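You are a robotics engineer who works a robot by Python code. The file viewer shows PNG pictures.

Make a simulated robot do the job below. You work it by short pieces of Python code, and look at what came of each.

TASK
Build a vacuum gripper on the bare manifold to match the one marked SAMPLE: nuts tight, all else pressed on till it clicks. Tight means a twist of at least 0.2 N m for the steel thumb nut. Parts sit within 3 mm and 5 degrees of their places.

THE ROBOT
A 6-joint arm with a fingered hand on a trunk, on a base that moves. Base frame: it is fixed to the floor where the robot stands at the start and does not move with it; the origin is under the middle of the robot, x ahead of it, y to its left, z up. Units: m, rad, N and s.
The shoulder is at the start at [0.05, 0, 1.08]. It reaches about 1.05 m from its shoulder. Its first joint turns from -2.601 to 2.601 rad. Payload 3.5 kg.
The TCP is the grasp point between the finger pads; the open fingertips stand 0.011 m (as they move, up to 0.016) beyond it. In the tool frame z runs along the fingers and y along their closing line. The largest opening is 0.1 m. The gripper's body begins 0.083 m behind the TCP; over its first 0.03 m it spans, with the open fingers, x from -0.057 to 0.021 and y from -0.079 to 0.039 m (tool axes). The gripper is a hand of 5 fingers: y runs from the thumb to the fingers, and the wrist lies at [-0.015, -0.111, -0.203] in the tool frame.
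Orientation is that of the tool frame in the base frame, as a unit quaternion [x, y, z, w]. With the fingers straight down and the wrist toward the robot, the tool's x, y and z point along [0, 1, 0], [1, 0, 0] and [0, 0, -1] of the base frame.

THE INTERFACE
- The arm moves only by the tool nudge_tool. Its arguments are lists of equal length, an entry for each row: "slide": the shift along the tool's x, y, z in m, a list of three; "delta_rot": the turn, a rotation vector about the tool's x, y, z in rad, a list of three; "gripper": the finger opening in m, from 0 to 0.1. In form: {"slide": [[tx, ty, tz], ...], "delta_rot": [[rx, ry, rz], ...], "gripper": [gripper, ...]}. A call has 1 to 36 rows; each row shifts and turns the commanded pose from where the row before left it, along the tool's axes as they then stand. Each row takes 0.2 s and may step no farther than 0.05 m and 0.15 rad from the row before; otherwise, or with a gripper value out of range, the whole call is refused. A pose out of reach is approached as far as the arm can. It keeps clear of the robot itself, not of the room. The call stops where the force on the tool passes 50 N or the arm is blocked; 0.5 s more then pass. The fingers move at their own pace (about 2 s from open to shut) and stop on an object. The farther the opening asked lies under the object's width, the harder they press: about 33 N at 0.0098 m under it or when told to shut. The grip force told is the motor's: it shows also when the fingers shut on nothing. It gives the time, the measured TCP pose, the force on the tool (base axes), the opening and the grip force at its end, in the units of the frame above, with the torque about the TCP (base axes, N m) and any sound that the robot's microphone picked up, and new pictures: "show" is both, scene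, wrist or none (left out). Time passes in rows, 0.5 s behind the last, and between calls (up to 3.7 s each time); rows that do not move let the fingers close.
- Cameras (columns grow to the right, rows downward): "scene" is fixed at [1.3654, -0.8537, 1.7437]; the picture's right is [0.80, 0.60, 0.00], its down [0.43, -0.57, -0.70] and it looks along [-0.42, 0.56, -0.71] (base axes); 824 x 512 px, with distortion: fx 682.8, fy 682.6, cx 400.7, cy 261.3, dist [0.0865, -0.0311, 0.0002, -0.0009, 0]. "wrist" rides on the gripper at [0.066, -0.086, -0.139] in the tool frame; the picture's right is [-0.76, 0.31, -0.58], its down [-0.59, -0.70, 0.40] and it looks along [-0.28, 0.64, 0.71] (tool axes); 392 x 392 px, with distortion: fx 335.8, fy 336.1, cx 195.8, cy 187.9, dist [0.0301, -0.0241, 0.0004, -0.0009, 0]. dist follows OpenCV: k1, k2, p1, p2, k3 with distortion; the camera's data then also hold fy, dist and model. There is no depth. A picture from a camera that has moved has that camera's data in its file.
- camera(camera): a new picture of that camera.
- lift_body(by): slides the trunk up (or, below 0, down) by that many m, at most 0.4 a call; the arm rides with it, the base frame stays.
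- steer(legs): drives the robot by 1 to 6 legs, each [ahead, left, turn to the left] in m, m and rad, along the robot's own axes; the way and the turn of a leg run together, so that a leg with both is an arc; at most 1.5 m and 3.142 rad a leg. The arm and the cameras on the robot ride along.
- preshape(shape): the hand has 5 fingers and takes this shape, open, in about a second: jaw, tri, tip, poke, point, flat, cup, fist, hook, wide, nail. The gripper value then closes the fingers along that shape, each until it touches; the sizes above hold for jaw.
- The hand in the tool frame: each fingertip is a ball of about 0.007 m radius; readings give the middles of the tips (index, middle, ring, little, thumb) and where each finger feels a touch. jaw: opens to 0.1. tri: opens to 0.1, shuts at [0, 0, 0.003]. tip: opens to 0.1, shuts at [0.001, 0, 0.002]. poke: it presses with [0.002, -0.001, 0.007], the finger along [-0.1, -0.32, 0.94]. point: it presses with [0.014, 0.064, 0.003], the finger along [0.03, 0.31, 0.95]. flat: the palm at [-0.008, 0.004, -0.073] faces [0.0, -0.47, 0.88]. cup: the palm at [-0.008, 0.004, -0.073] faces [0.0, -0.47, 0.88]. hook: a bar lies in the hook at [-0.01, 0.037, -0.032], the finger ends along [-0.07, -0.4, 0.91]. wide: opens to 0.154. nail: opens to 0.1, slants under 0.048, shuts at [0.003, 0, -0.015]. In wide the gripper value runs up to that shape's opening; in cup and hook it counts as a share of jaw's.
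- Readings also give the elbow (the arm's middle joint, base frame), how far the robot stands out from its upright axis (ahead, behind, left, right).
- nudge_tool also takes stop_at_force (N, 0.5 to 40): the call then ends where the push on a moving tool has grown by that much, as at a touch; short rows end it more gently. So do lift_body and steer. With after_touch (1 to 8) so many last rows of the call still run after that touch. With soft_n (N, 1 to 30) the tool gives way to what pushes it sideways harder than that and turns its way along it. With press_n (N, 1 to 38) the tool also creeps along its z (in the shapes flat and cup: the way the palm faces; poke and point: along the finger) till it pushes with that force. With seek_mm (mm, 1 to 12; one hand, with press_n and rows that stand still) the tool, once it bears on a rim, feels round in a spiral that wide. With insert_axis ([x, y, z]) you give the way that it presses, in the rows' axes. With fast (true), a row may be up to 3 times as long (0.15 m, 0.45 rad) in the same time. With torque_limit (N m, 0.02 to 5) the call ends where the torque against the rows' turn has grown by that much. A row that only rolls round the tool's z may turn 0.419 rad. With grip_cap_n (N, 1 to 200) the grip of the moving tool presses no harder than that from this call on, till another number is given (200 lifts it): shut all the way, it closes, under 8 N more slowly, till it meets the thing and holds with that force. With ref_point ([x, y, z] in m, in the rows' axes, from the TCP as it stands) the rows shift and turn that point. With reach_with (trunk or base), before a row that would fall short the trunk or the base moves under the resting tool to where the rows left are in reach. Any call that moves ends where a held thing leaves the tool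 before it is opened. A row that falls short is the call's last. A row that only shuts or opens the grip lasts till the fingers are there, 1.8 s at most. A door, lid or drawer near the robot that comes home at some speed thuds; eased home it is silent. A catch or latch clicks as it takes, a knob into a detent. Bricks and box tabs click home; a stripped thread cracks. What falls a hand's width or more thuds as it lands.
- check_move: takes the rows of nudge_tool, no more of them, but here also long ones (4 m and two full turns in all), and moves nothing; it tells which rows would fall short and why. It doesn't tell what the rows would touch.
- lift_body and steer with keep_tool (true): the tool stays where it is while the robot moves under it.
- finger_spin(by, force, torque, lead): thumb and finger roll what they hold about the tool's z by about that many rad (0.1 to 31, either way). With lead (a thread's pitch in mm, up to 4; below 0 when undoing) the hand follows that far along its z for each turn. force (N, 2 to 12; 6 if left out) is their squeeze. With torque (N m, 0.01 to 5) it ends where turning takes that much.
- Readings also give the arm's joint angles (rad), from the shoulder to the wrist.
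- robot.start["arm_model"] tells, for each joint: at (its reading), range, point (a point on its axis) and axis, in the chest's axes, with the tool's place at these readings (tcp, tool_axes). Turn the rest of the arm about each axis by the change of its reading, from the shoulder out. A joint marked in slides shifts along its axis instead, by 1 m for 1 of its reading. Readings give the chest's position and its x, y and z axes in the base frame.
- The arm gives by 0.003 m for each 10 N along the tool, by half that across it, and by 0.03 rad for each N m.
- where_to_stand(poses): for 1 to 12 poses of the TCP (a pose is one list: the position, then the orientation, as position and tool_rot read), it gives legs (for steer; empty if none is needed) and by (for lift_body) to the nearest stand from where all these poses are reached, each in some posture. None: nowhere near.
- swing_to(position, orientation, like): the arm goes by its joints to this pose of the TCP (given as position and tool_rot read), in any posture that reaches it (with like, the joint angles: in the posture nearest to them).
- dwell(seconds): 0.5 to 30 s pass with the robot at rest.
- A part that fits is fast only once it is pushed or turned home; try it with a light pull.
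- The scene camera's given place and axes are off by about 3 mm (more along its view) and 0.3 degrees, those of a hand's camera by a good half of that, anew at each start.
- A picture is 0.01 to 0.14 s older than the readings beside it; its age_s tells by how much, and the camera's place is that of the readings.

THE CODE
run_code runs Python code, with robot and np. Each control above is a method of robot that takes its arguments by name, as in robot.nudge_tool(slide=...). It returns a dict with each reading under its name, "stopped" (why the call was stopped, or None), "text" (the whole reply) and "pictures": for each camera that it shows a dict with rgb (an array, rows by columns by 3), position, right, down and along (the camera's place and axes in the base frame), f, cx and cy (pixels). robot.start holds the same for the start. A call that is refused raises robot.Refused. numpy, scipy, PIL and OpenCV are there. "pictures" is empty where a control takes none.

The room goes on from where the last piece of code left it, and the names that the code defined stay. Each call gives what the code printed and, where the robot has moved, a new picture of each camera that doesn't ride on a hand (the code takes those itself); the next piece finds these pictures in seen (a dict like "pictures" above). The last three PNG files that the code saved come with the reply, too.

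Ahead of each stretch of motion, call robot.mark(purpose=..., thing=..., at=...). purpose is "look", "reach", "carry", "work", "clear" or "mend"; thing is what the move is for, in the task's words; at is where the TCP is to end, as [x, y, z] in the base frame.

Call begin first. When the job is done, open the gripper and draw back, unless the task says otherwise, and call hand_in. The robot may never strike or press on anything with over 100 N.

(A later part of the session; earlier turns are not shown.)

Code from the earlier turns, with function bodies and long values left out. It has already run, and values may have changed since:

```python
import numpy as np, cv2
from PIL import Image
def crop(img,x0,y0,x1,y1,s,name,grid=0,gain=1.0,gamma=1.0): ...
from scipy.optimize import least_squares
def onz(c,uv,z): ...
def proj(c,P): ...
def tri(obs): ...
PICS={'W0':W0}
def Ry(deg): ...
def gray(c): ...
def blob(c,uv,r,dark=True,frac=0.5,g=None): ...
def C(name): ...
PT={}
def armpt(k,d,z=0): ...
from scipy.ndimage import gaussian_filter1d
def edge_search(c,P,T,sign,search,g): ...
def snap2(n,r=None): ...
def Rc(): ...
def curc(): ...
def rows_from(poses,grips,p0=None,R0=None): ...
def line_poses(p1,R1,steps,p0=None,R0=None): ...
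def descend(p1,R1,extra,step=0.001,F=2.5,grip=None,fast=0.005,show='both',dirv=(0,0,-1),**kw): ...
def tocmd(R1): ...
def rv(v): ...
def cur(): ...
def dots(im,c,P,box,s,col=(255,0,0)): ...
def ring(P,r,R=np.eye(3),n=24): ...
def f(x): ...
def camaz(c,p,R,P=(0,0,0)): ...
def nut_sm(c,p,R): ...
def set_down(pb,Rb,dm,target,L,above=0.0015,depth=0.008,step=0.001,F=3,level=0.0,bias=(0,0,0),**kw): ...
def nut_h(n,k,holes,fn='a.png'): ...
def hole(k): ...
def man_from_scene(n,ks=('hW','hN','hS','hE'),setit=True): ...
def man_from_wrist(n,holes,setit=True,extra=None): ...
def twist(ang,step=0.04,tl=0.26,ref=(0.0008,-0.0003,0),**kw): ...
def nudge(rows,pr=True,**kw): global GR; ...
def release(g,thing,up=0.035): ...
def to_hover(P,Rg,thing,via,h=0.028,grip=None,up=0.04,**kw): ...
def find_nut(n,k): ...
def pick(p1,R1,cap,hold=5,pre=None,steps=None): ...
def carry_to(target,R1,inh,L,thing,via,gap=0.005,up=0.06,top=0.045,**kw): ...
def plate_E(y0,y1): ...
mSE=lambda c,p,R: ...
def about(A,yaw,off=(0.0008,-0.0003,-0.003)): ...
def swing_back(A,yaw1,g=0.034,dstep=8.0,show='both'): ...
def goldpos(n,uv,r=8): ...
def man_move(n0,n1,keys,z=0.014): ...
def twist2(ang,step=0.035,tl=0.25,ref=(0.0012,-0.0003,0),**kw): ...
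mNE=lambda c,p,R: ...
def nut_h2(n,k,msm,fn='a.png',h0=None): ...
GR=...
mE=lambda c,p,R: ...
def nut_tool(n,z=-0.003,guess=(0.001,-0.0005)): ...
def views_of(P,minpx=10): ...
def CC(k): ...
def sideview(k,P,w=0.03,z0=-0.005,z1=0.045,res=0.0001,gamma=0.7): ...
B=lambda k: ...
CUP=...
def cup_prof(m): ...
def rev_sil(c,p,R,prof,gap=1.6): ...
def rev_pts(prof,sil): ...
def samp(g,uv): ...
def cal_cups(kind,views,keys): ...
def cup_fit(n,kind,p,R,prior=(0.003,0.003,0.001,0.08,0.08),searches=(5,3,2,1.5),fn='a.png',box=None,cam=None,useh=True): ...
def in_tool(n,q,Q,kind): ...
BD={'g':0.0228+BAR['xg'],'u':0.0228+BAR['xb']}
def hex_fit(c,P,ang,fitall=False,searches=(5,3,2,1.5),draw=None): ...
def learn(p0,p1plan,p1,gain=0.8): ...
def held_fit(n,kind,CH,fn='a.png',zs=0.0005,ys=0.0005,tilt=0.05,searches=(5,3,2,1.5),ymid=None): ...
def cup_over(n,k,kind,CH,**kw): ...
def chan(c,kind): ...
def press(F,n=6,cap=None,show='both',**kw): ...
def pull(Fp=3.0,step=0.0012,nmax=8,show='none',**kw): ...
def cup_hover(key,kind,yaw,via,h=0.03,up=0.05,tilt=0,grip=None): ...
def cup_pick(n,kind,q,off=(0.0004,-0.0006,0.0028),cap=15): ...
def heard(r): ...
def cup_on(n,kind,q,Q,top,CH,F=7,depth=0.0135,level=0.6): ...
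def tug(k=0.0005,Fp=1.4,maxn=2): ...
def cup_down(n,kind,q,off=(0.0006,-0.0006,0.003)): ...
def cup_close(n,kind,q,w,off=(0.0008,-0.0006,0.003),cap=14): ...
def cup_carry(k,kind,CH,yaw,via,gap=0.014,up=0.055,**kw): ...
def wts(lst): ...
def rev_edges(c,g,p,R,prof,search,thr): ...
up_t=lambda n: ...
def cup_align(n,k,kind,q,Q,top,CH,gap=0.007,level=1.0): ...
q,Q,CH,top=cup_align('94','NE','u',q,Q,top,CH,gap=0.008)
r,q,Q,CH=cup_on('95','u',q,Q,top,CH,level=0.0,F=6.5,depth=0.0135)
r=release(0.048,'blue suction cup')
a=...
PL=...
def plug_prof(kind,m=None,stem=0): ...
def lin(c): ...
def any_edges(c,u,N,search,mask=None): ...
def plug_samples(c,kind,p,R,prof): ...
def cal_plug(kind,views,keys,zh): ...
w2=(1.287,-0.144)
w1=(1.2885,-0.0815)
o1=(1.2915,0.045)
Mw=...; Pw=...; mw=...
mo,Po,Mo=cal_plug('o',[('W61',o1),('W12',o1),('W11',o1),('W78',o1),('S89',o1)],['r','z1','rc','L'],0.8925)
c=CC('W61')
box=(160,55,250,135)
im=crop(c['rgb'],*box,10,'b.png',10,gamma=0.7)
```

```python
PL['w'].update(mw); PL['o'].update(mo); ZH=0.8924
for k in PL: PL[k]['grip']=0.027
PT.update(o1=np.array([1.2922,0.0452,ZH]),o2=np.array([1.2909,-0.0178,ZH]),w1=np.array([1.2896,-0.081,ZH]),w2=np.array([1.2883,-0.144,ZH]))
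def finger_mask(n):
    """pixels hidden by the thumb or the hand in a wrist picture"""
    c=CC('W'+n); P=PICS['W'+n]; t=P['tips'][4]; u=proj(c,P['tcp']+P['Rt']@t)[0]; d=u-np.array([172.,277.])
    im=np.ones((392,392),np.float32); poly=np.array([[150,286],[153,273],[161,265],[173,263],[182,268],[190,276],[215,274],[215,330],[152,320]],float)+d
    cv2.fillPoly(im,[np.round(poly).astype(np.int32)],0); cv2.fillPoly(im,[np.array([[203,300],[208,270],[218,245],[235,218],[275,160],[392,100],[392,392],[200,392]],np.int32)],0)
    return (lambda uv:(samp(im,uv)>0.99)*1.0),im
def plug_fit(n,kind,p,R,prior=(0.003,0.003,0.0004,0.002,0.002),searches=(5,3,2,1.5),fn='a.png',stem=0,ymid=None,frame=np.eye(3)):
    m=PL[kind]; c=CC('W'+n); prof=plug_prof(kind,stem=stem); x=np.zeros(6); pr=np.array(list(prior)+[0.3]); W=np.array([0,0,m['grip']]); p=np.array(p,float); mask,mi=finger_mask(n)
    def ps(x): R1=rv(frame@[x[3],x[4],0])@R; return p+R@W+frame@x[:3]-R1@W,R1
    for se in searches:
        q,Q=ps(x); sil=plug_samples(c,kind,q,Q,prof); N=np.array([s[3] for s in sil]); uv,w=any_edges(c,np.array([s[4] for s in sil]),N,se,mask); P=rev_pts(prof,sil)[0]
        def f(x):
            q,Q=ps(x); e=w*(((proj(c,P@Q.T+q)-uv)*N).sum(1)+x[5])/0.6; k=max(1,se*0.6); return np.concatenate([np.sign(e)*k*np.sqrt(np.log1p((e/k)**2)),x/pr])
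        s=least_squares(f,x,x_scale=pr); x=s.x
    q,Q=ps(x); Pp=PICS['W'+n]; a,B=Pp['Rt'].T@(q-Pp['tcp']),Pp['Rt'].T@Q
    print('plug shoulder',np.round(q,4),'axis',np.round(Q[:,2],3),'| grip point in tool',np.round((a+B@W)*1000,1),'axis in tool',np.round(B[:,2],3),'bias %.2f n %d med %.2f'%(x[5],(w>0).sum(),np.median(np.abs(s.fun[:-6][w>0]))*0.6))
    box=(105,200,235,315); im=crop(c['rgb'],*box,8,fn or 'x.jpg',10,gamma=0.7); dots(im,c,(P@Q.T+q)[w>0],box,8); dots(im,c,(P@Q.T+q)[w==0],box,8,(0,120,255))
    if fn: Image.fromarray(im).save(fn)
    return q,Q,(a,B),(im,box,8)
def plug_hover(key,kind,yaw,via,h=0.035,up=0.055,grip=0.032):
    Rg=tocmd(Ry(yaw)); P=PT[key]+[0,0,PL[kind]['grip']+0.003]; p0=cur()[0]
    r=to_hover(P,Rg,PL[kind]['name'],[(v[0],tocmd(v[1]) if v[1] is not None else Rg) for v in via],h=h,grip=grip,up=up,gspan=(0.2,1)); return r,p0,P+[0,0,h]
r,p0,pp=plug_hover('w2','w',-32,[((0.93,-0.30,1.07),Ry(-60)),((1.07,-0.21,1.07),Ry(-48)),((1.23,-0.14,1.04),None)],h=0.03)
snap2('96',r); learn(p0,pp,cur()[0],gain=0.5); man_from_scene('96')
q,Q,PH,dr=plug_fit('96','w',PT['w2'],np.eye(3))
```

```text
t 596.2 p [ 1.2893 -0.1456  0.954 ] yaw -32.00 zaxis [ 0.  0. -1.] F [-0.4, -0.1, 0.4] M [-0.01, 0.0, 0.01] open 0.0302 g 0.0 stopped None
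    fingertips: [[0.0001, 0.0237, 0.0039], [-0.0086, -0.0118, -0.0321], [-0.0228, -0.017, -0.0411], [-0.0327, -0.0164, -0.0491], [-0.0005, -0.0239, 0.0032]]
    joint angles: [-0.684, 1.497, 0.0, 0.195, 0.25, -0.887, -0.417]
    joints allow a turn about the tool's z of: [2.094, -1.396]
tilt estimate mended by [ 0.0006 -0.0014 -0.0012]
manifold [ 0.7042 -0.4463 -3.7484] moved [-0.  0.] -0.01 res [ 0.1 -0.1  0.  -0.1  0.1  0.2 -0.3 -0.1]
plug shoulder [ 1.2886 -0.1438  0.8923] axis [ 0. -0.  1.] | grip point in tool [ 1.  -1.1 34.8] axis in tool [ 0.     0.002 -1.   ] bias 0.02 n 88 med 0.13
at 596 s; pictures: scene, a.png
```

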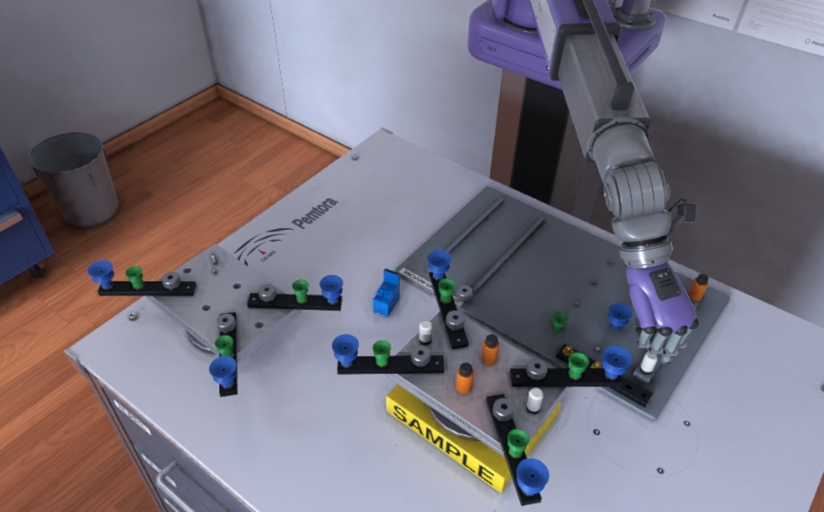

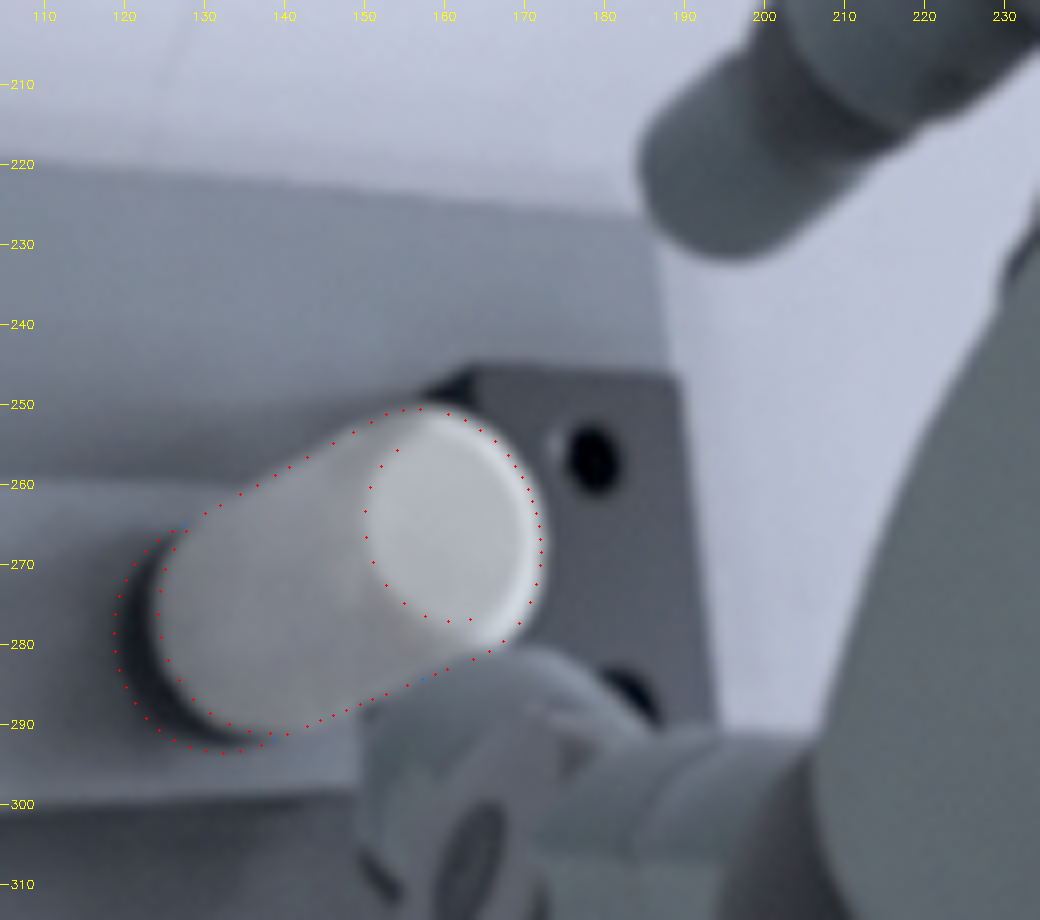

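```python
def plug_pick(n1,n2,kind,q,off=(0.001,-0.001,0.003),cap=16):
    R=Rc(); Rm=cur()[1]; W=np.array([0,0,PL[kind]['grip']]); p1=q+W-Rm@np.array(off); p0=cur()[0]
    w=np.sin(np.linspace(0.5,np.pi-0.35,5)); s=np.cumsum(w)/w.sum(); poses=[]
    for i,a in enumerate(s):
        x=p0+(p1-p0)*min(1,(i+1)/2); x[2]=p0[2]+(p1[2]-p0[2])*a; poses.append((x,R))
    r=nudge(rows_from(poses,[GR]*5),show='wrist'); snap2(n1,r)
    q2,Q2,PH,dr=plug_fit(n1,kind,q,np.eye(3),fn='b.png'); w=PH[0]+PH[1]@W; e=w-np.array(off)
    if np.linalg.norm(e[:2])>0.003: print('not closed'); return q2,Q2,PH
    e[2]=0; dp=cur()[1]@e*0.8 if np.linalg.norm(e)>0.0008 else np.zeros(3)
    p,R=curc(); poses=[(p+dp,R)]*(7 if dp.any() else 6); gs=([GR] if dp.any() else [])+[0.0]*6
    r=nudge(rows_from(poses,gs),grip_cap_n=cap,show='wrist'); snap2(n2,r)
    q2,Q2,PH,dr=plug_fit(n2,kind,q2+[0,0,0.0004],np.eye(3),prior=(0.002,0.002,0.0005,0.05,0.05)); return q2,Q2,PH
q,Q,PH=plug_pick('97','98','w',q)
```

```text
t 597.6 p [ 1.2888 -0.1456  0.9242] yaw -32.00 zaxis [ 0.0027 -0.0008 -1.    ] F [0.1, -0.1, 0.0] M [0.02, -0.02, -0.01] open 0.0302 g 0.0 stopped None
    fingertips: [[0.0001, 0.0237, 0.0039], [-0.0086, -0.0118, -0.0321], [-0.0228, -0.017, -0.0411], [-0.0327, -0.0164, -0.0491], [-0.0005, -0.0239, 0.0032]]
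    joint angles: [-0.684, 1.45, 0.0, 0.201, 0.258, -0.841, -0.431]
    joints allow a turn about the tool's z of: [2.094, -1.396]
plug shoulder [ 1.2884 -0.1442  0.8927] axis [-0.    -0.001  1.   ] | grip point in tool [-0.  -1.3  4. ] axis in tool [ 0.     0.003 -1.   ] bias 0.13 n 101 med 0.18
t 600.3 p [ 1.2894 -0.1457  0.923 ] yaw -32.00 zaxis [ 0.0027 -0.0008 -1.    ] F [-0.4, 0.0, -0.2] M [0.0, 0.02, -0.03] open 0.0129 g 15.9 stopped None
    mean force: [-0.09, -0.07, 0.19]
    fingertips: [[0.0079, 0.0125, 0.0042], [-0.0089, -0.0154, -0.0436], [-0.023, -0.0205, -0.0522], [-0.031, -0.0165, -0.061], [-0.0017, -0.0109, 0.002]]
    touch: [[0.0069, 0.0098, 0.0023], -, -, -, [0.0001, -0.0075, 0.0019]]
    joint angles: [-0.682, 1.45, 0.0, 0.199, 0.258, -0.841, -0.433]
    joints allow a turn about the tool's z of: [2.094, -1.396]
plug shoulder [ 1.2906 -0.143   0.8933] axis [ 0.017 -0.044  0.999] | grip point in tool [1.9 1.1 2.8] axis in tool [-0.027  0.039 -0.999] bias 0.09 n 62 med 0.24
at 600 s; pictures: scene, b.png, a.png
```

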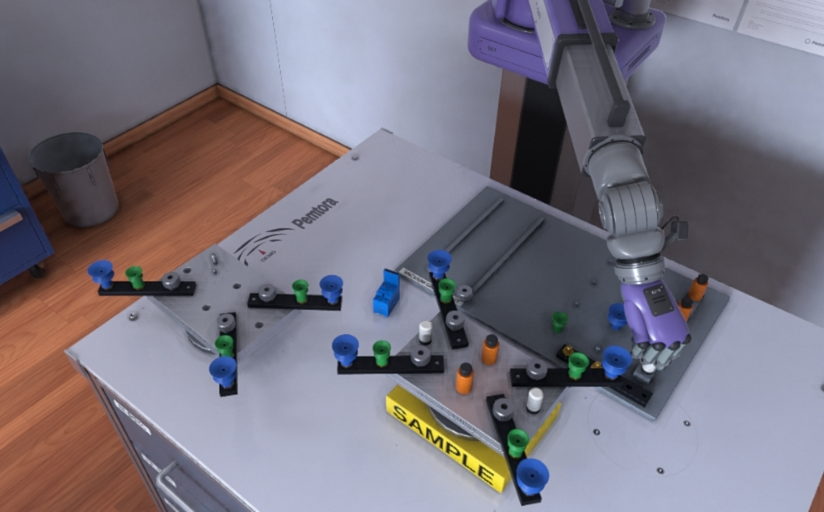

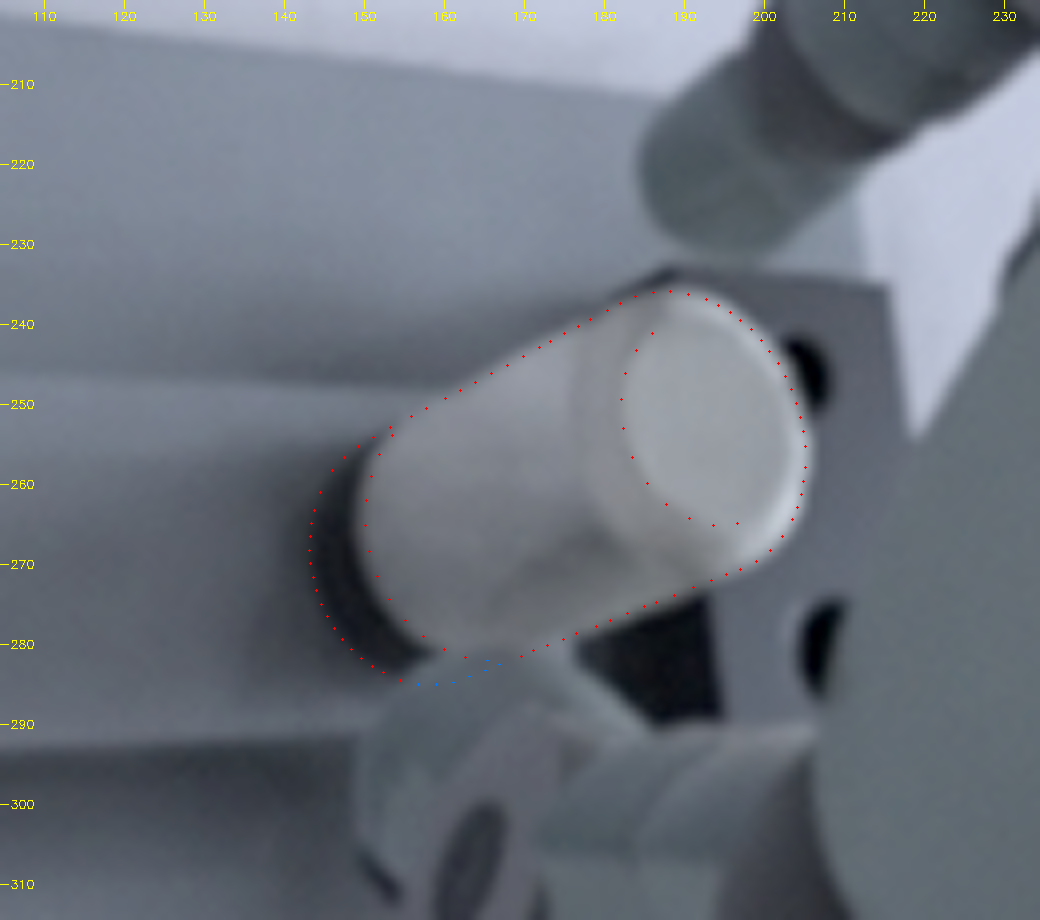

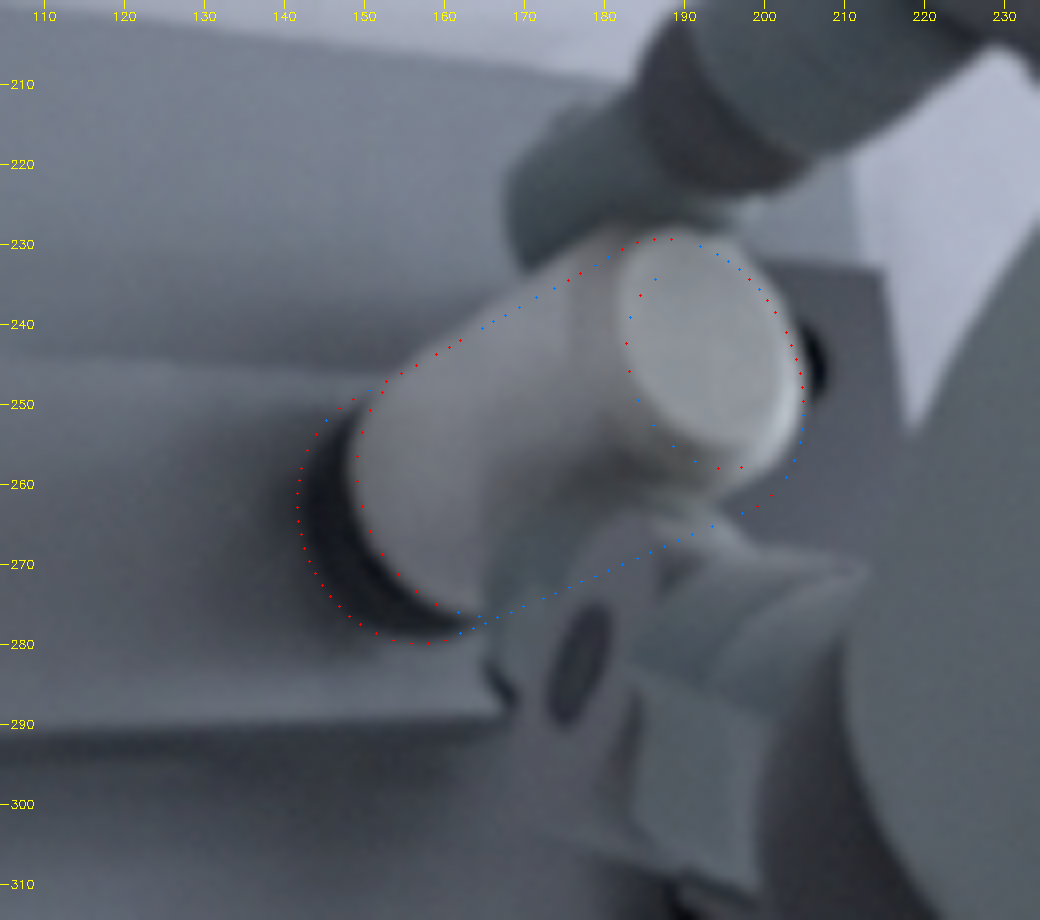

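```python
p0,R0=curc(); robot.mark(purpose='carry',thing='white plug',at=[float(v) for v in hole('hE')+[0,0,0.03]])
poses=[(p0+[0,0,z],R0) for z in (0.0,0.001,0.005,0.012,0.021,0.029,0.033)]
r=nudge(rows_from(poses,[0]*len(poses)),grip_cap_n=10,show='both')
snap2('99',r); p,R=PICS['W99']['tcp'],PICS['W99']['Rt']
q,Q,PH,dr=plug_fit('99','w',p+R@PH[0],R@PH[1],prior=(0.002,0.002,0.0005,0.06,0.06),searches=(6,4,3,2,1.5))
crop(PICS['S99']['rgb'],610,300,700,390,10,'b.png',10,gamma=0.8);
```

```text
t 602.3 p [ 1.2893 -0.1451  0.9574] yaw -32.00 zaxis [ 0.0027 -0.0008 -1.    ] F [-0.5, -0.4, -0.1] M [0.0, -0.02, 0.03] open 0.0114 g 10.2 stopped None
    fingertips: [[0.0011, 0.0138, 0.0029], [-0.0081, -0.015, -0.0486], [-0.0229, -0.0192, -0.0542], [-0.0325, -0.0164, -0.0619], [0.0034, -0.0128, 0.0025]]
    touch: [[0.0003, 0.0106, 0.003], -, -, -, [0.0034, -0.0083, 0.0024]]
    joint angles: [-0.684, 1.499, 0.0, 0.195, 0.248, -0.888, -0.415]
    joints allow a turn about the tool's z of: [2.094, -1.396]
plug shoulder [ 1.2909 -0.1421  0.9265] axis [ 0.008 -0.032  0.999] | grip point in tool [2.5 1.  3.3] axis in tool [-0.022  0.026 -0.999] bias -0.03 n 64 med 0.27
at 602 s; pictures: scene, a.png, b.png
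```

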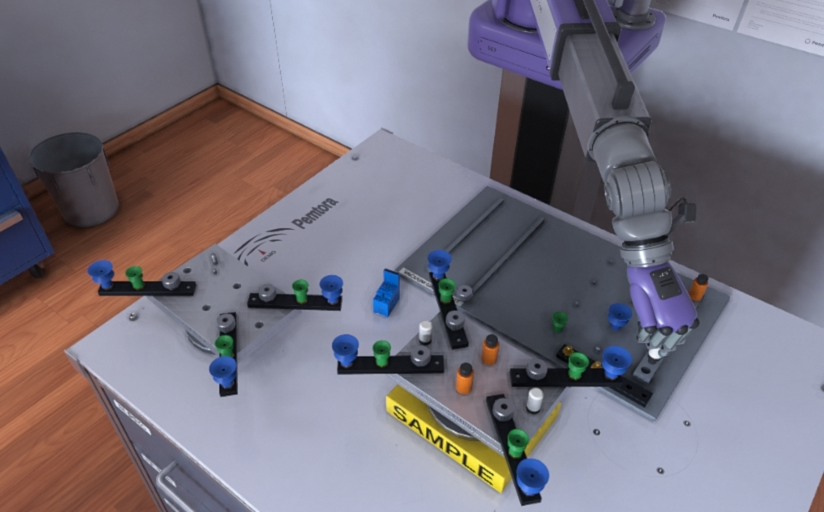

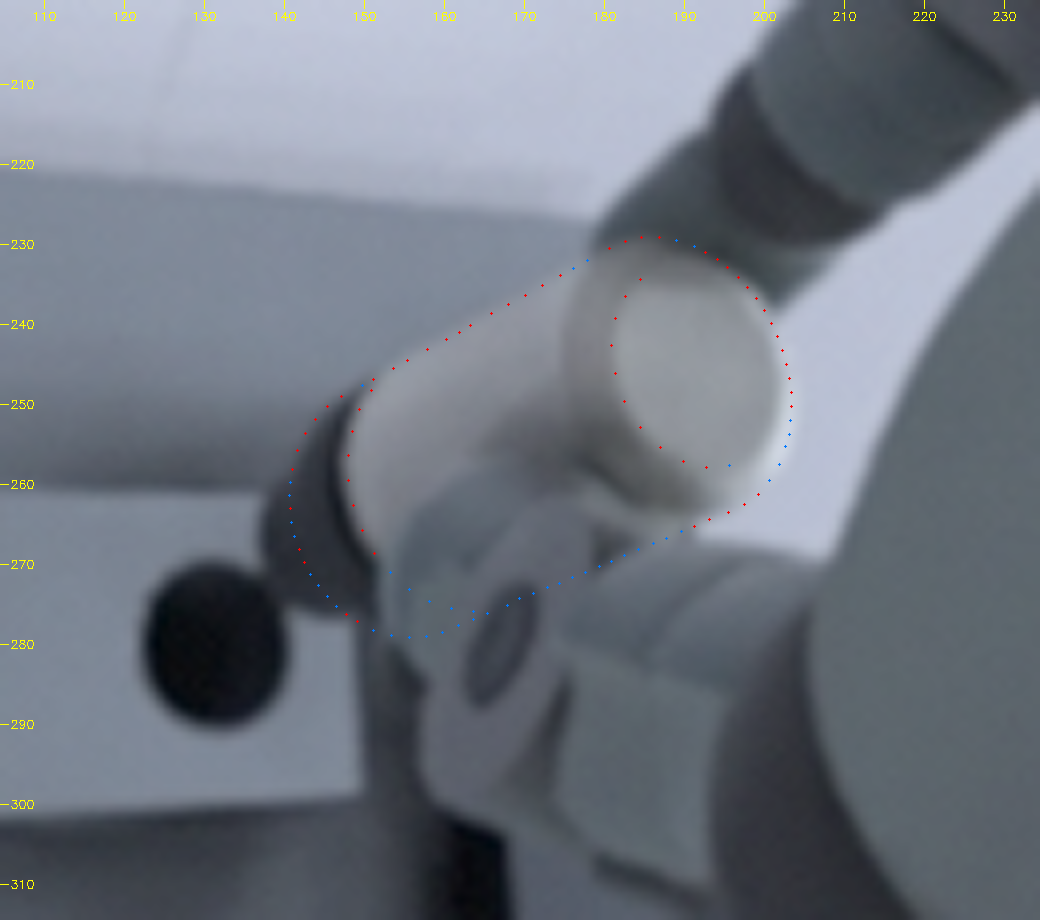

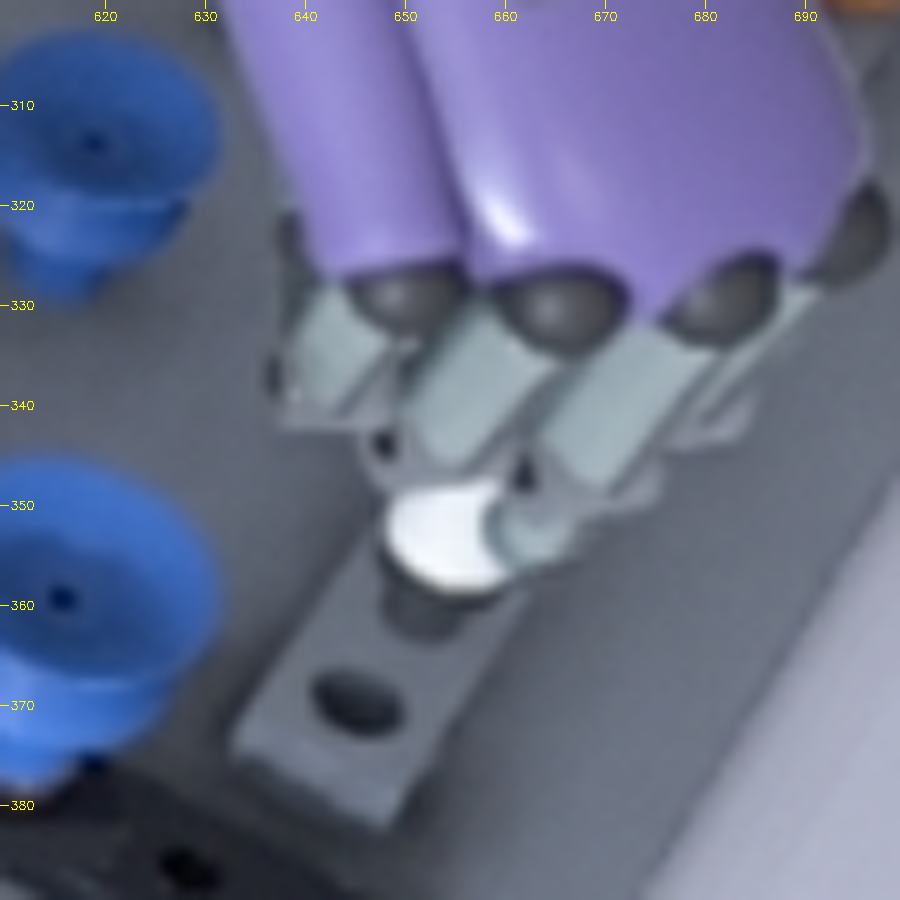

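```python
PL['w']['r0']=0.0085
def stem_fit(n,kind,q,Q):
    cw,cs=CC('W'+n),C('S'+n); mask,mi=finger_mask(n); x=np.array([0,0,0,0,0,0.012,0.006,0,0,0]); x0=x.copy(); pr=np.array([0.001,0.001,0.0005,0.04,0.04,0.003,0.0003,0.001,0.001,0.001]); W=np.array([0,0,0.027])
    def ps(x): R1=rv([x[3],x[4],0])@Q; return q+Q@W+x[:3]-R1@W,R1
    def prof(x): p_=plug_prof(kind,stem=x[5]); p_[0]=(-x[5],x[6]-0.001); p_[1]=(-x[5]+0.001,x[6]); p_[2]=(-0.0001,x[6]); return p_
    for se in (4,3,2,1.5):
        M=[]; a,A=ps(x)
        for c,mk,d,s_ in ((cw,mask,np.zeros(3),se),(cs,None,x[7:10],se*0.4+0.6)):
            sil=plug_samples(c,kind,a+d,A,prof(x)) if c is cw else [s for s in rev_sil(c,a+d,A,prof(x),gap=0.8) if s[0]<=4]
            N=np.array([s[3] for s in sil]); uv,w=any_edges(c,np.array([s[4] for s in sil]),N,s_,mk); M.append((c,sil,uv,N,w))
        def f(x):
            a,A=ps(x); out=[]
            for i,(c,sil,uv,N,w) in enumerate(M):
                e=w*((proj(c,rev_pts(prof(x),sil)[0]@A.T+a+x[7:10]*i)-uv)*N).sum(1)/0.6; k=max(1,se*0.6); out.append(np.sign(e)*k*np.sqrt(np.log1p((e/k)**2)))
            return np.concatenate(out+[(x-x0)/pr])
        s=least_squares(f,x,x_scale=pr); x=s.x
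    sd=np.sqrt(np.diag(np.linalg.pinv(s.jac.T@s.jac))); a,A=ps(x); print('x',np.round(x*1000,1),'sd',np.round(sd*1000,1),'axis',A[:,2])
    box=(120,215,220,300); im=crop(cw['rgb'],*box,10,'a.png',10,gamma=0.6); dots(im,cw,(rev_pts(prof(x),M[0][1])[0]@A.T+a)[M[0][4]>0],box,10); Image.fromarray(im).save('a.png')
    u=proj(cs,a)[0].astype(int); box=(u[0]-20,u[1]-20,u[0]+20,u[1]+20); im=crop(cs['rgb'],*box,20,'b.png',10,gamma=0.6); dots(im,cs,(rev_pts(prof(x),M[1][1])[0]@A.T+a+x[7:10])[M[1][4]>0],box,20); Image.fromarray(im).save('b.png')
    return x,a,A
x,a,A=stem_fit('99','w',q,Q)
```

```text
x [  0.1  -0.3  -0.4   3.8 -11.2  11.5   6.    0.7  -0.3  -0.3] sd [0.1 0.3 0.4 6.7 4.7 0.5 0.2 0.3 0.8 0.8] axis [-0.0034 -0.0354  0.9994]
at 602 s; pictures: a.png, b.png
```

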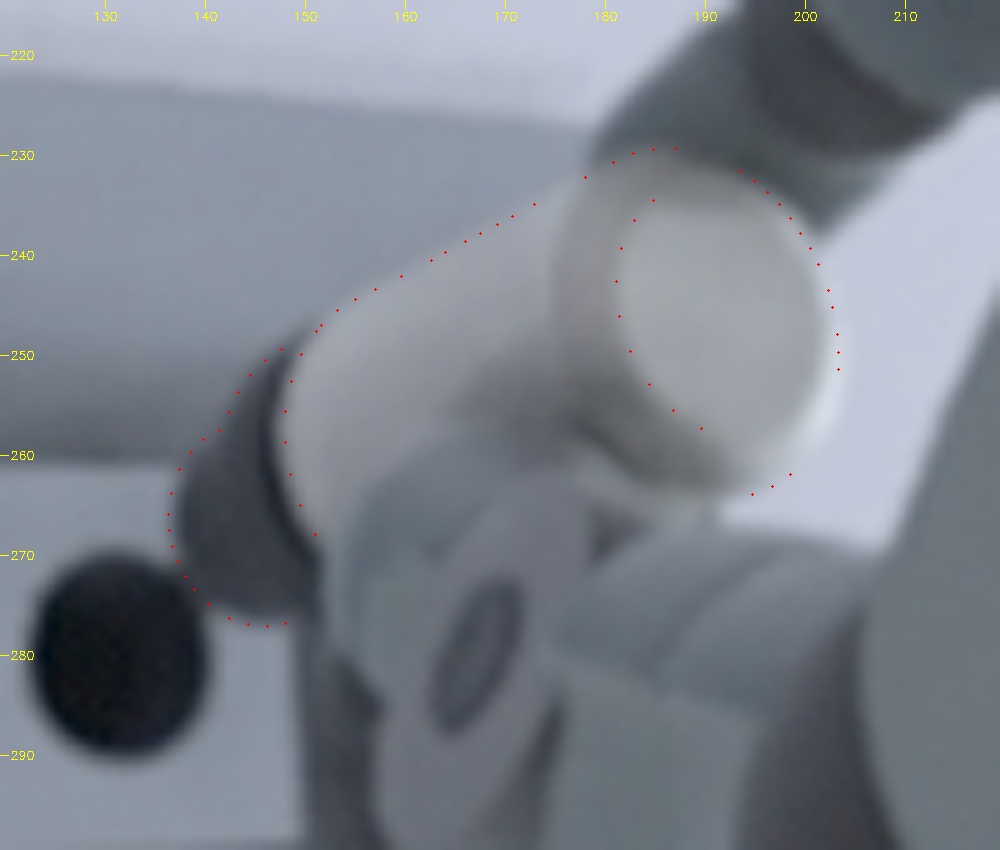

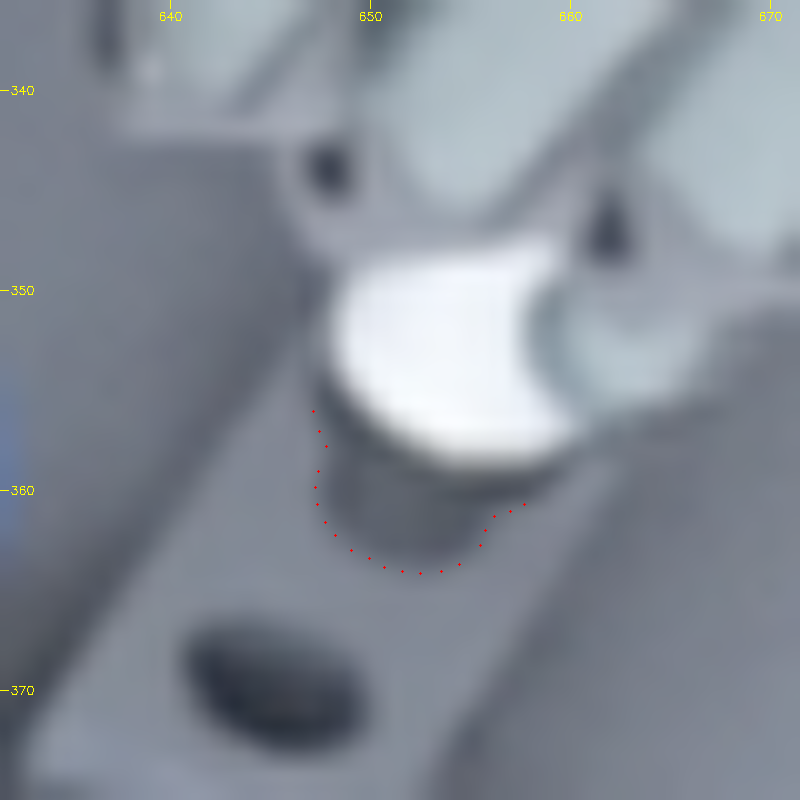

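```python
SL=0.0113
def plug_carry(hk,kind,PH,yaw,via,gap=0.014,up=0.04,level=0.8,**kw):
    a,B=PH; R1=Ry(yaw); ax=R1@B[:,2]; w=np.cross(ax,[0,0,1.]); R1=rv(w*level)@R1
    tg=hole(hk); R1c=tocmd(R1); via=[(v[0],tocmd(v[1]) if v[1] is not None else R1c) for v in via]; p0=cur()[0]
    r=carry_to(tg,R1c,(a,B),SL,PL[kind]['name'],via,gap=gap,up=up,top=0.035,**kw); return r,p0,tg+[0,0,gap]-R1@(a+B@[0,0,-SL])
def plug_held(n,kind,PH,zs=0.0005,tilt=0.05,**kw):
    P=PICS['W'+n]; p,R=P['tcp'],P['Rt']; a=PH[0].copy(); w=a+PH[1]@[0,0,PL[kind]['grip']]; a[1]+=(P['tips'][0,1]+P['tips'][4,1])/2+0.0005-w[1]
    return plug_fit(n,kind,p+R@a,R@PH[1],prior=(0.003,0.0006,zs,tilt,tilt),stem=SL,frame=R,**kw)
def plug_over(n,hk,kind,PH,**kw):
    q,Q,PH,dr=plug_held(n,kind,PH,**kw); c=CC('W'+n); H=hole(hk); tip=q+Q@[0,0,-SL]; mask,mi=finger_mask(n)
    ut=proj(c,ring(tip,0.0062,Q,n=40)); ub=proj(c,ring(q,0.0105,Q,n=40)); occ=np.zeros((392,392),np.float32); cv2.fillConvexPoly(occ,cv2.convexHull(np.round(np.vstack([ut,ub])).astype(np.int32)),1); occ=cv2.dilate(occ,np.ones((5,5)))
    th=np.radians(np.arange(0,360,9.)); D=np.stack([np.cos(th),np.sin(th),0*th],1); T=np.stack([-np.sin(th),np.cos(th),0*th],1); g=gray(c).astype(np.float32); x=np.zeros(3)
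    for se in (6,4,2.5,1.5):
        Pn=H+[x[0],x[1],0]+D*(0.0064+x[2]); uv,un,w=edge_search(c,Pn,T,np.ones(len(th)),se,g); u=proj(c,Pn); w=w*mask(u)*(samp(occ,u)<0.01)
        s=least_squares(lambda x:np.concatenate([w*((proj(c,H+[x[0],x[1],0]+D*(0.0064+x[2]))-uv)*un).sum(1)/0.4,x/[0.003,0.003,0.00008]]),x,loss='cauchy',f_scale=max(1,se*0.8),x_scale=1e-3); x=s.x
    H=H+[x[0],x[1],0]; dots(dr[0],c,(H+D*0.0064)[w>0],dr[1],dr[2],(0,255,255)); Image.fromarray(dr[0]).save('a.png')
    print('hole off',np.round(x*1000,2),'n',(w>0).sum(),'| tip - hole',np.round((tip-H)*1000,2)); return tip,Q,PH,H
Pp=PICS['W99']; PH=(Pp['Rt'].T@(a-Pp['tcp']),Pp['Rt'].T@A)
r,p0,pp=plug_carry('hE','w',PH,-100,[((1.23,-0.15,1.06),Ry(-38)),((1.08,-0.22,1.10),Ry(-55)),((0.93,-0.35,1.095),Ry(-80)),((0.85,-0.43,1.065),None)])
snap2('100',r); learn(p0,pp,cur()[0],gain=0.5); tip,Q,PH,H=plug_over('100','hE','w',PH)
```

```text
t 606.7 p [ 0.7882 -0.4513  0.9882] yaw -100.20 zaxis [-0.025  -0.0098 -0.9996] F [0.7, 0.8, 0.3] M [-0.01, 0.0, -0.03] open 0.0109 g 9.8 stopped None
    fingertips: [[0.001, 0.0132, 0.0026], [-0.0081, -0.015, -0.0486], [-0.0229, -0.0192, -0.0542], [-0.0325, -0.0164, -0.0619], [-0.0007, -0.0129, 0.0033]]
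    touch: [[0.0003, 0.0084, 0.0025], -, -, -, [0.0003, -0.008, 0.0034]]
    joint angles: [-0.049, 1.546, 0.0, 0.279, -0.202, -0.913, 0.297]
    joints allow a turn about the tool's z of: [0.873, -1.047]
tilt estimate mended by [ 0.     -0.0001 -0.0004]
plug shoulder [ 0.7884 -0.4516  0.9576] axis [0.028 0.001 1.   ] | grip point in tool [1.1 0.7 3.6] axis in tool [ 0.004  0.006 -1.   ] bias 0.13 n 79 med 0.17
hole off [ 1.02  0.29 -0.06] n 31 | tip - hole [-4.75  0.14 14.15]
at 607 s; pictures: scene, a.png
```

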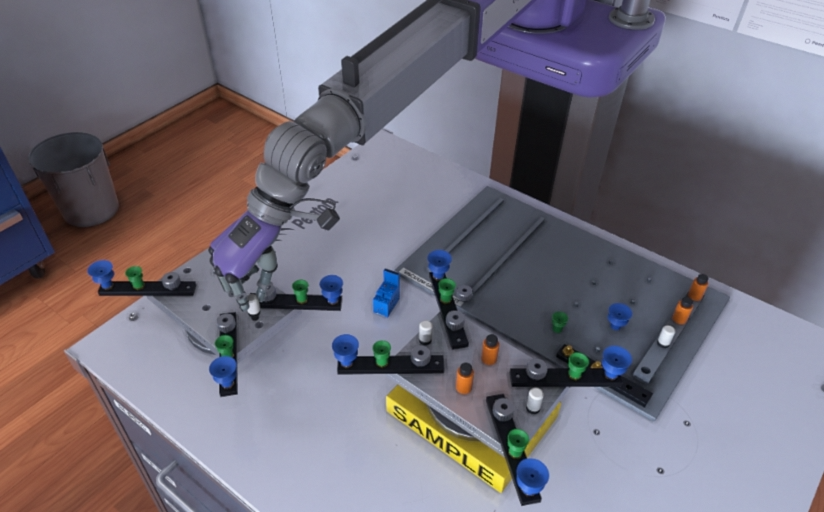

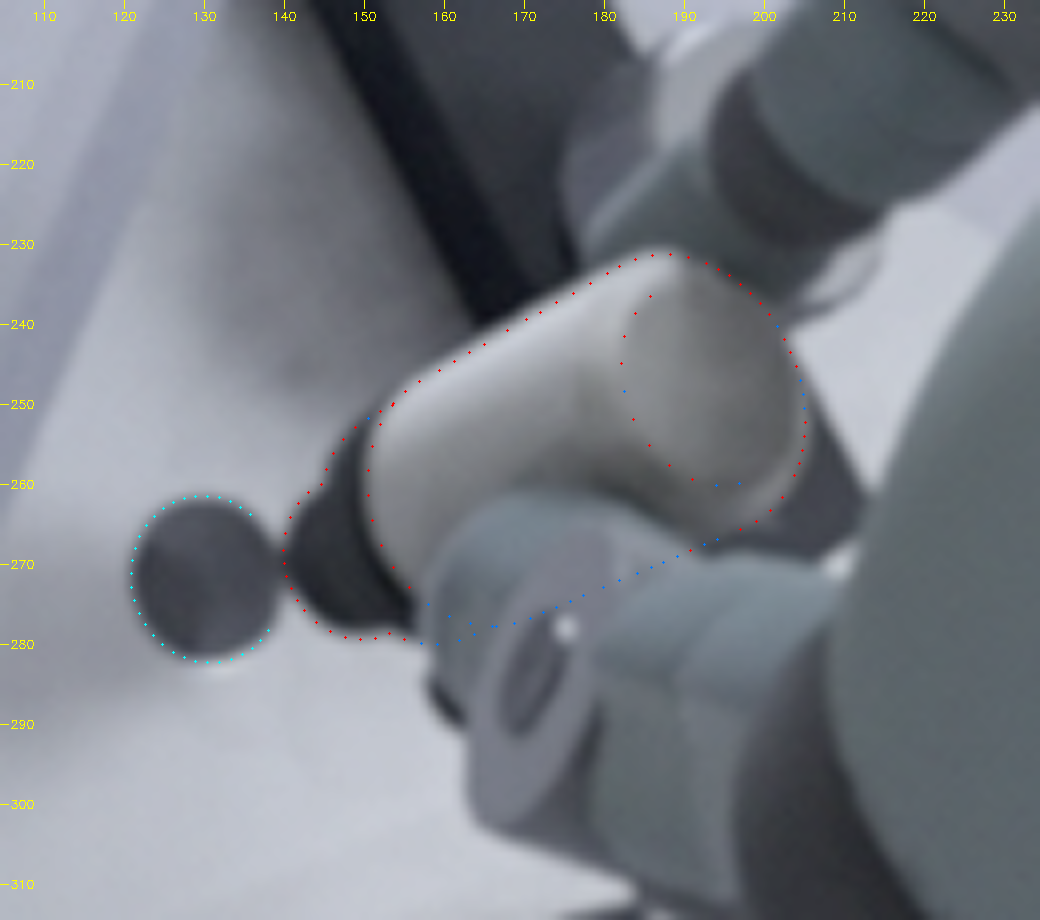

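```python
def plug_align(n,hk,kind,tip,Q,H,PH,gap=0.004,level=0.9):
    p,R=cur(); w=np.cross(Q[:,2],[0,0,1])*level; R1=rv(w)@Rc(); p1=H+[0,0,gap]+rv(w)@(p-tip)
    r=nudge(rows_from(line_poses(p1,R1,[1,1.3,1,0.5]),[GR]*4),show='wrist'); snap2(n,r); return plug_over(n,hk,kind,PH)
tip,Q,PH,H=plug_align('101','hE','w',tip,Q,H,PH,gap=0.005)
```

```text
t 607.8 p [ 0.7914 -0.4508  0.9783] yaw -100.10 zaxis [-0.005  -0.0116 -0.9999] F [0.4, -0.4, 0.2] M [0.01, 0.02, -0.01] open 0.0106 g 9.8 stopped None
    fingertips: [[0.001, 0.0132, 0.0026], [-0.0081, -0.015, -0.0486], [-0.0229, -0.0192, -0.0542], [-0.0325, -0.0164, -0.0619], [-0.0007, -0.0129, 0.0033]]
    touch: [[0.0013, 0.0108, 0.0024], -, -, -, [0.0004, -0.0077, 0.0033]]
    joint angles: [-0.047, 1.534, 0.0, 0.278, -0.182, -0.897, 0.298]
    joints allow a turn about the tool's z of: [0.873, -1.047]
plug shoulder [ 0.792  -0.4515  0.9471] axis [0.005 0.006 1.   ] | grip point in tool [1.1 0.7 3.5] axis in tool [ 0.002  0.006 -1.   ] bias 0.19 n 78 med 0.20
hole off [ 0.78 -0.02 -0.  ] n 8 | tip - hole [-0.63  0.49  3.72]
at 608 s; pictures: scene, a.png
```

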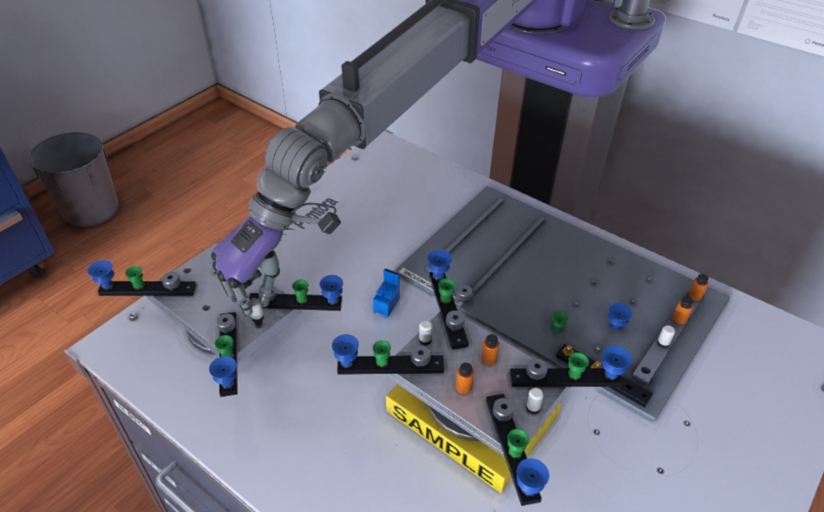

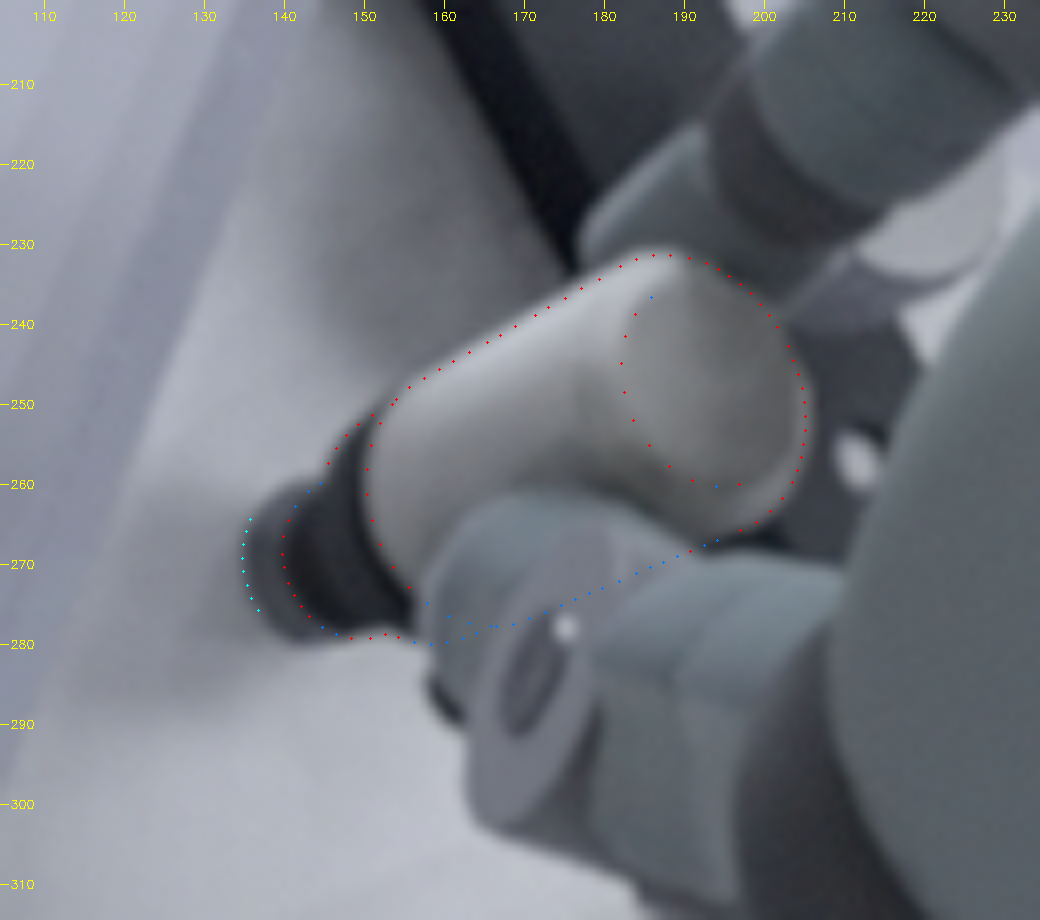

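```python
def plug_in(n,kind,tip,Q,H,PH,F=7,extra=0.0045,level=0.0):
    robot.mark(purpose='work',thing=PL[kind]['name'],at=[float(v) for v in cur()[0]+(H-[0,0,SL]-tip)])
    p,R=cur(); w=np.cross(Q[:,2],[0,0,1])*level; R1=rv(w)@Rc(); p1=H+[0,0,0.0015]+rv(w)@(p-tip); D=SL+extra+0.0015
    r=descend(p1,R1,D,step=D/10,F=F,fast=0.002)
    snap2(n,r); q,Q,PH,dr=plug_held(n,kind,PH,zs=0.001); print('shoulder - hole',np.round((q-H)*1000,2),heard(r)); return r,q,Q,PH
r,q,Q,PH=plug_in('102','w',tip,Q,H,PH)
```

```text
t 609.7 p [ 0.7916 -0.4508  0.9744] yaw -100.10 zaxis [-0.0032 -0.0138 -0.9999] F [-0.2, -0.8, 2.1] M [-0.01, -0.01, 0.02] open 0.0117 g 10.1 stopped stopped in row 7: the force on the tool changed by as much as was asked; the commanded pose now lies on the row's line, as far along as the tool got
    fingertips: [[0.0015, 0.0144, 0.0039], [-0.0081, -0.015, -0.0486], [-0.0229, -0.0192, -0.0542], [-0.0325, -0.0164, -0.0619], [0.0008, -0.0129, 0.0028]]
    touch: [[0.0015, 0.0097, 0.0029], -, -, -, [0.0002, -0.0079, 0.0024]]
    joint angles: [-0.047, 1.529, 0.0, 0.279, -0.183, -0.89, 0.3]
    joints allow a turn about the tool's z of: [0.873, -1.047]
    stopped in row 7: the force on the tool changed by as much as was asked; the commanded pose now lies on the row's line, as far along as the tool got
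plug shoulder [ 0.793  -0.4521  0.9442] axis [-0.033 -0.014  0.999] | grip point in tool [1.3 1.3 3.3] axis in tool [-0.031  0.033 -0.999] bias 0.32 n 77 med 0.26
shoulder - hole [ 0.39  0.03 12.11] []
at 610 s; pictures: scene, a.png
```

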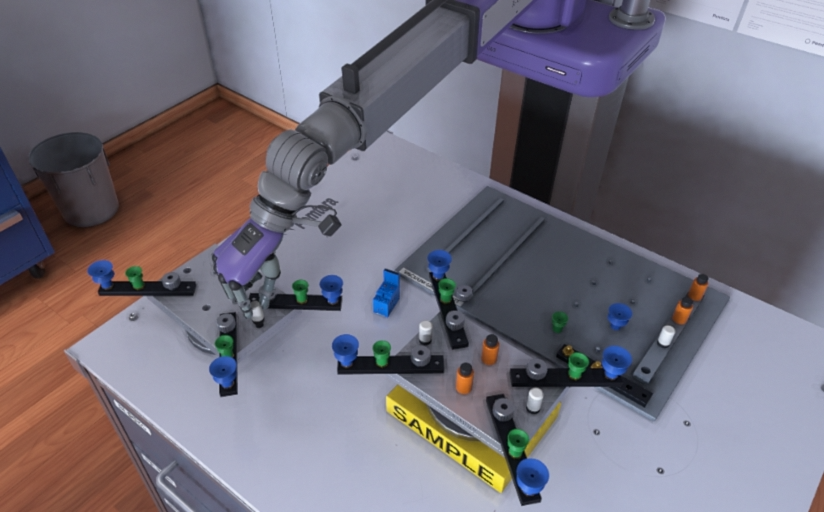

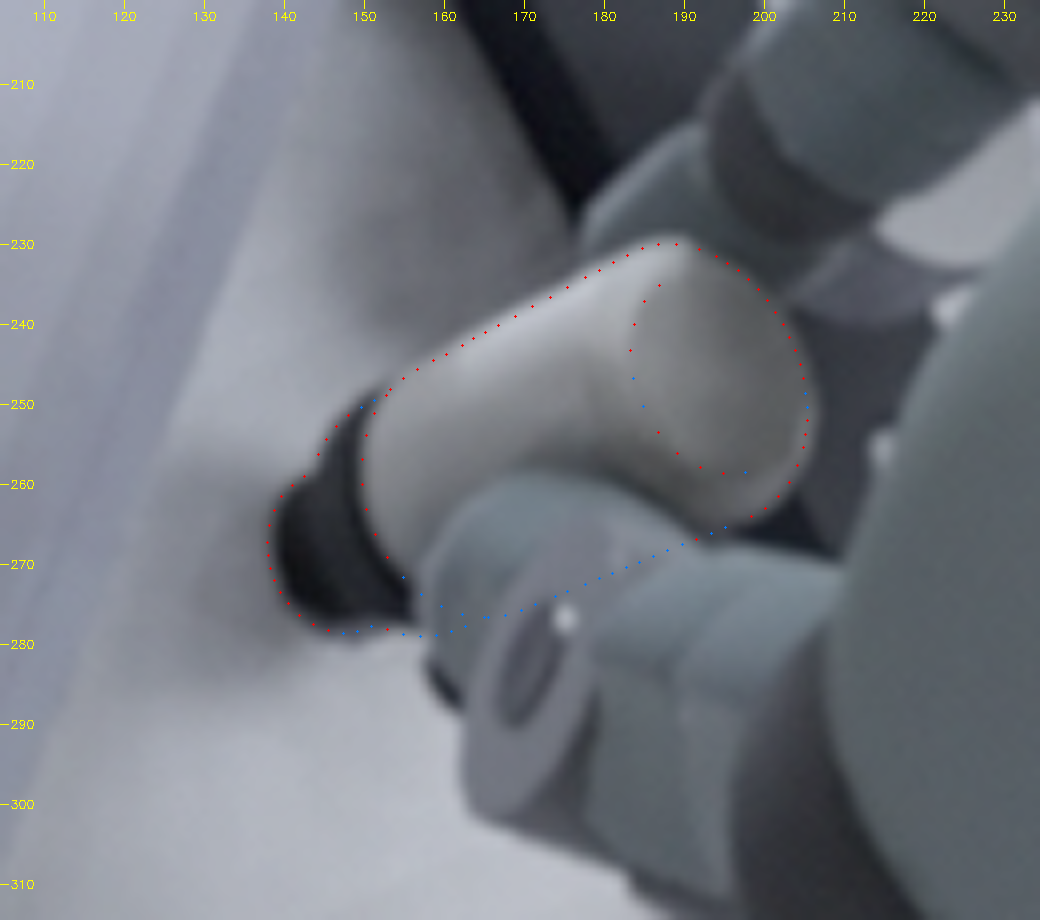

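```python
ims=[]
for n in ('100','101','102'):
    c=CC('W'+n); box=(116,245,166,295); im=crop(c['rgb'],*box,12,'x.jpg',10,gamma=0.5); dots(im,c,ring(H,0.0064,n=40),box,12,(0,255,255)); ims.append(im)
Image.fromarray(np.hstack(ims)).save('a.png')
ims=[]
for n in ('100','101','102'):
    c=C('S'+n); box=(238,295,278,335); im=crop(c['rgb'],*box,14,'x.jpg',10,gamma=0.7); dots(im,c,ring(hole('hE'),0.0064,n=30),box,14,(0,255,255)); ims.append(im)
Image.fromarray(np.hstack(ims)).save('b.png')
for n in ('100','101','102'):
    c=CC('W'+n); P=armpt('SE',BD['g'],0.0145+CUP['g']['zh']); P2=armpt('SE',BD['u'],0.0145+CUP['u']['zh'])
    print(n,PICS['W'+n]['tcp'],[np.round((onz(c,blob(c,blob(c,proj(c,X)[0],6),4),X[2])-X)*1000,2) for X in (P,P2)])
crop(PICS['W102']['rgb'],0,0,392,392,2,'c.png',20,gamma=0.7);
```

```text
100 [ 0.7883 -0.4506  0.9882] [array([0.35, 0.6 , 0.  ]), array([-0.06,  0.99,  0.  ])]
101 [ 0.7912 -0.4505  0.9776] [array([0.26, 0.96, 0.  ]), array([-0.32,  1.74,  0.  ])]
102 [ 0.791  -0.4509  0.9745] [array([-0.79, -0.11,  0.  ]), array([-1.18,  0.38,  0.  ])]
at 610 s; pictures: a.png, b.png, c.png
```

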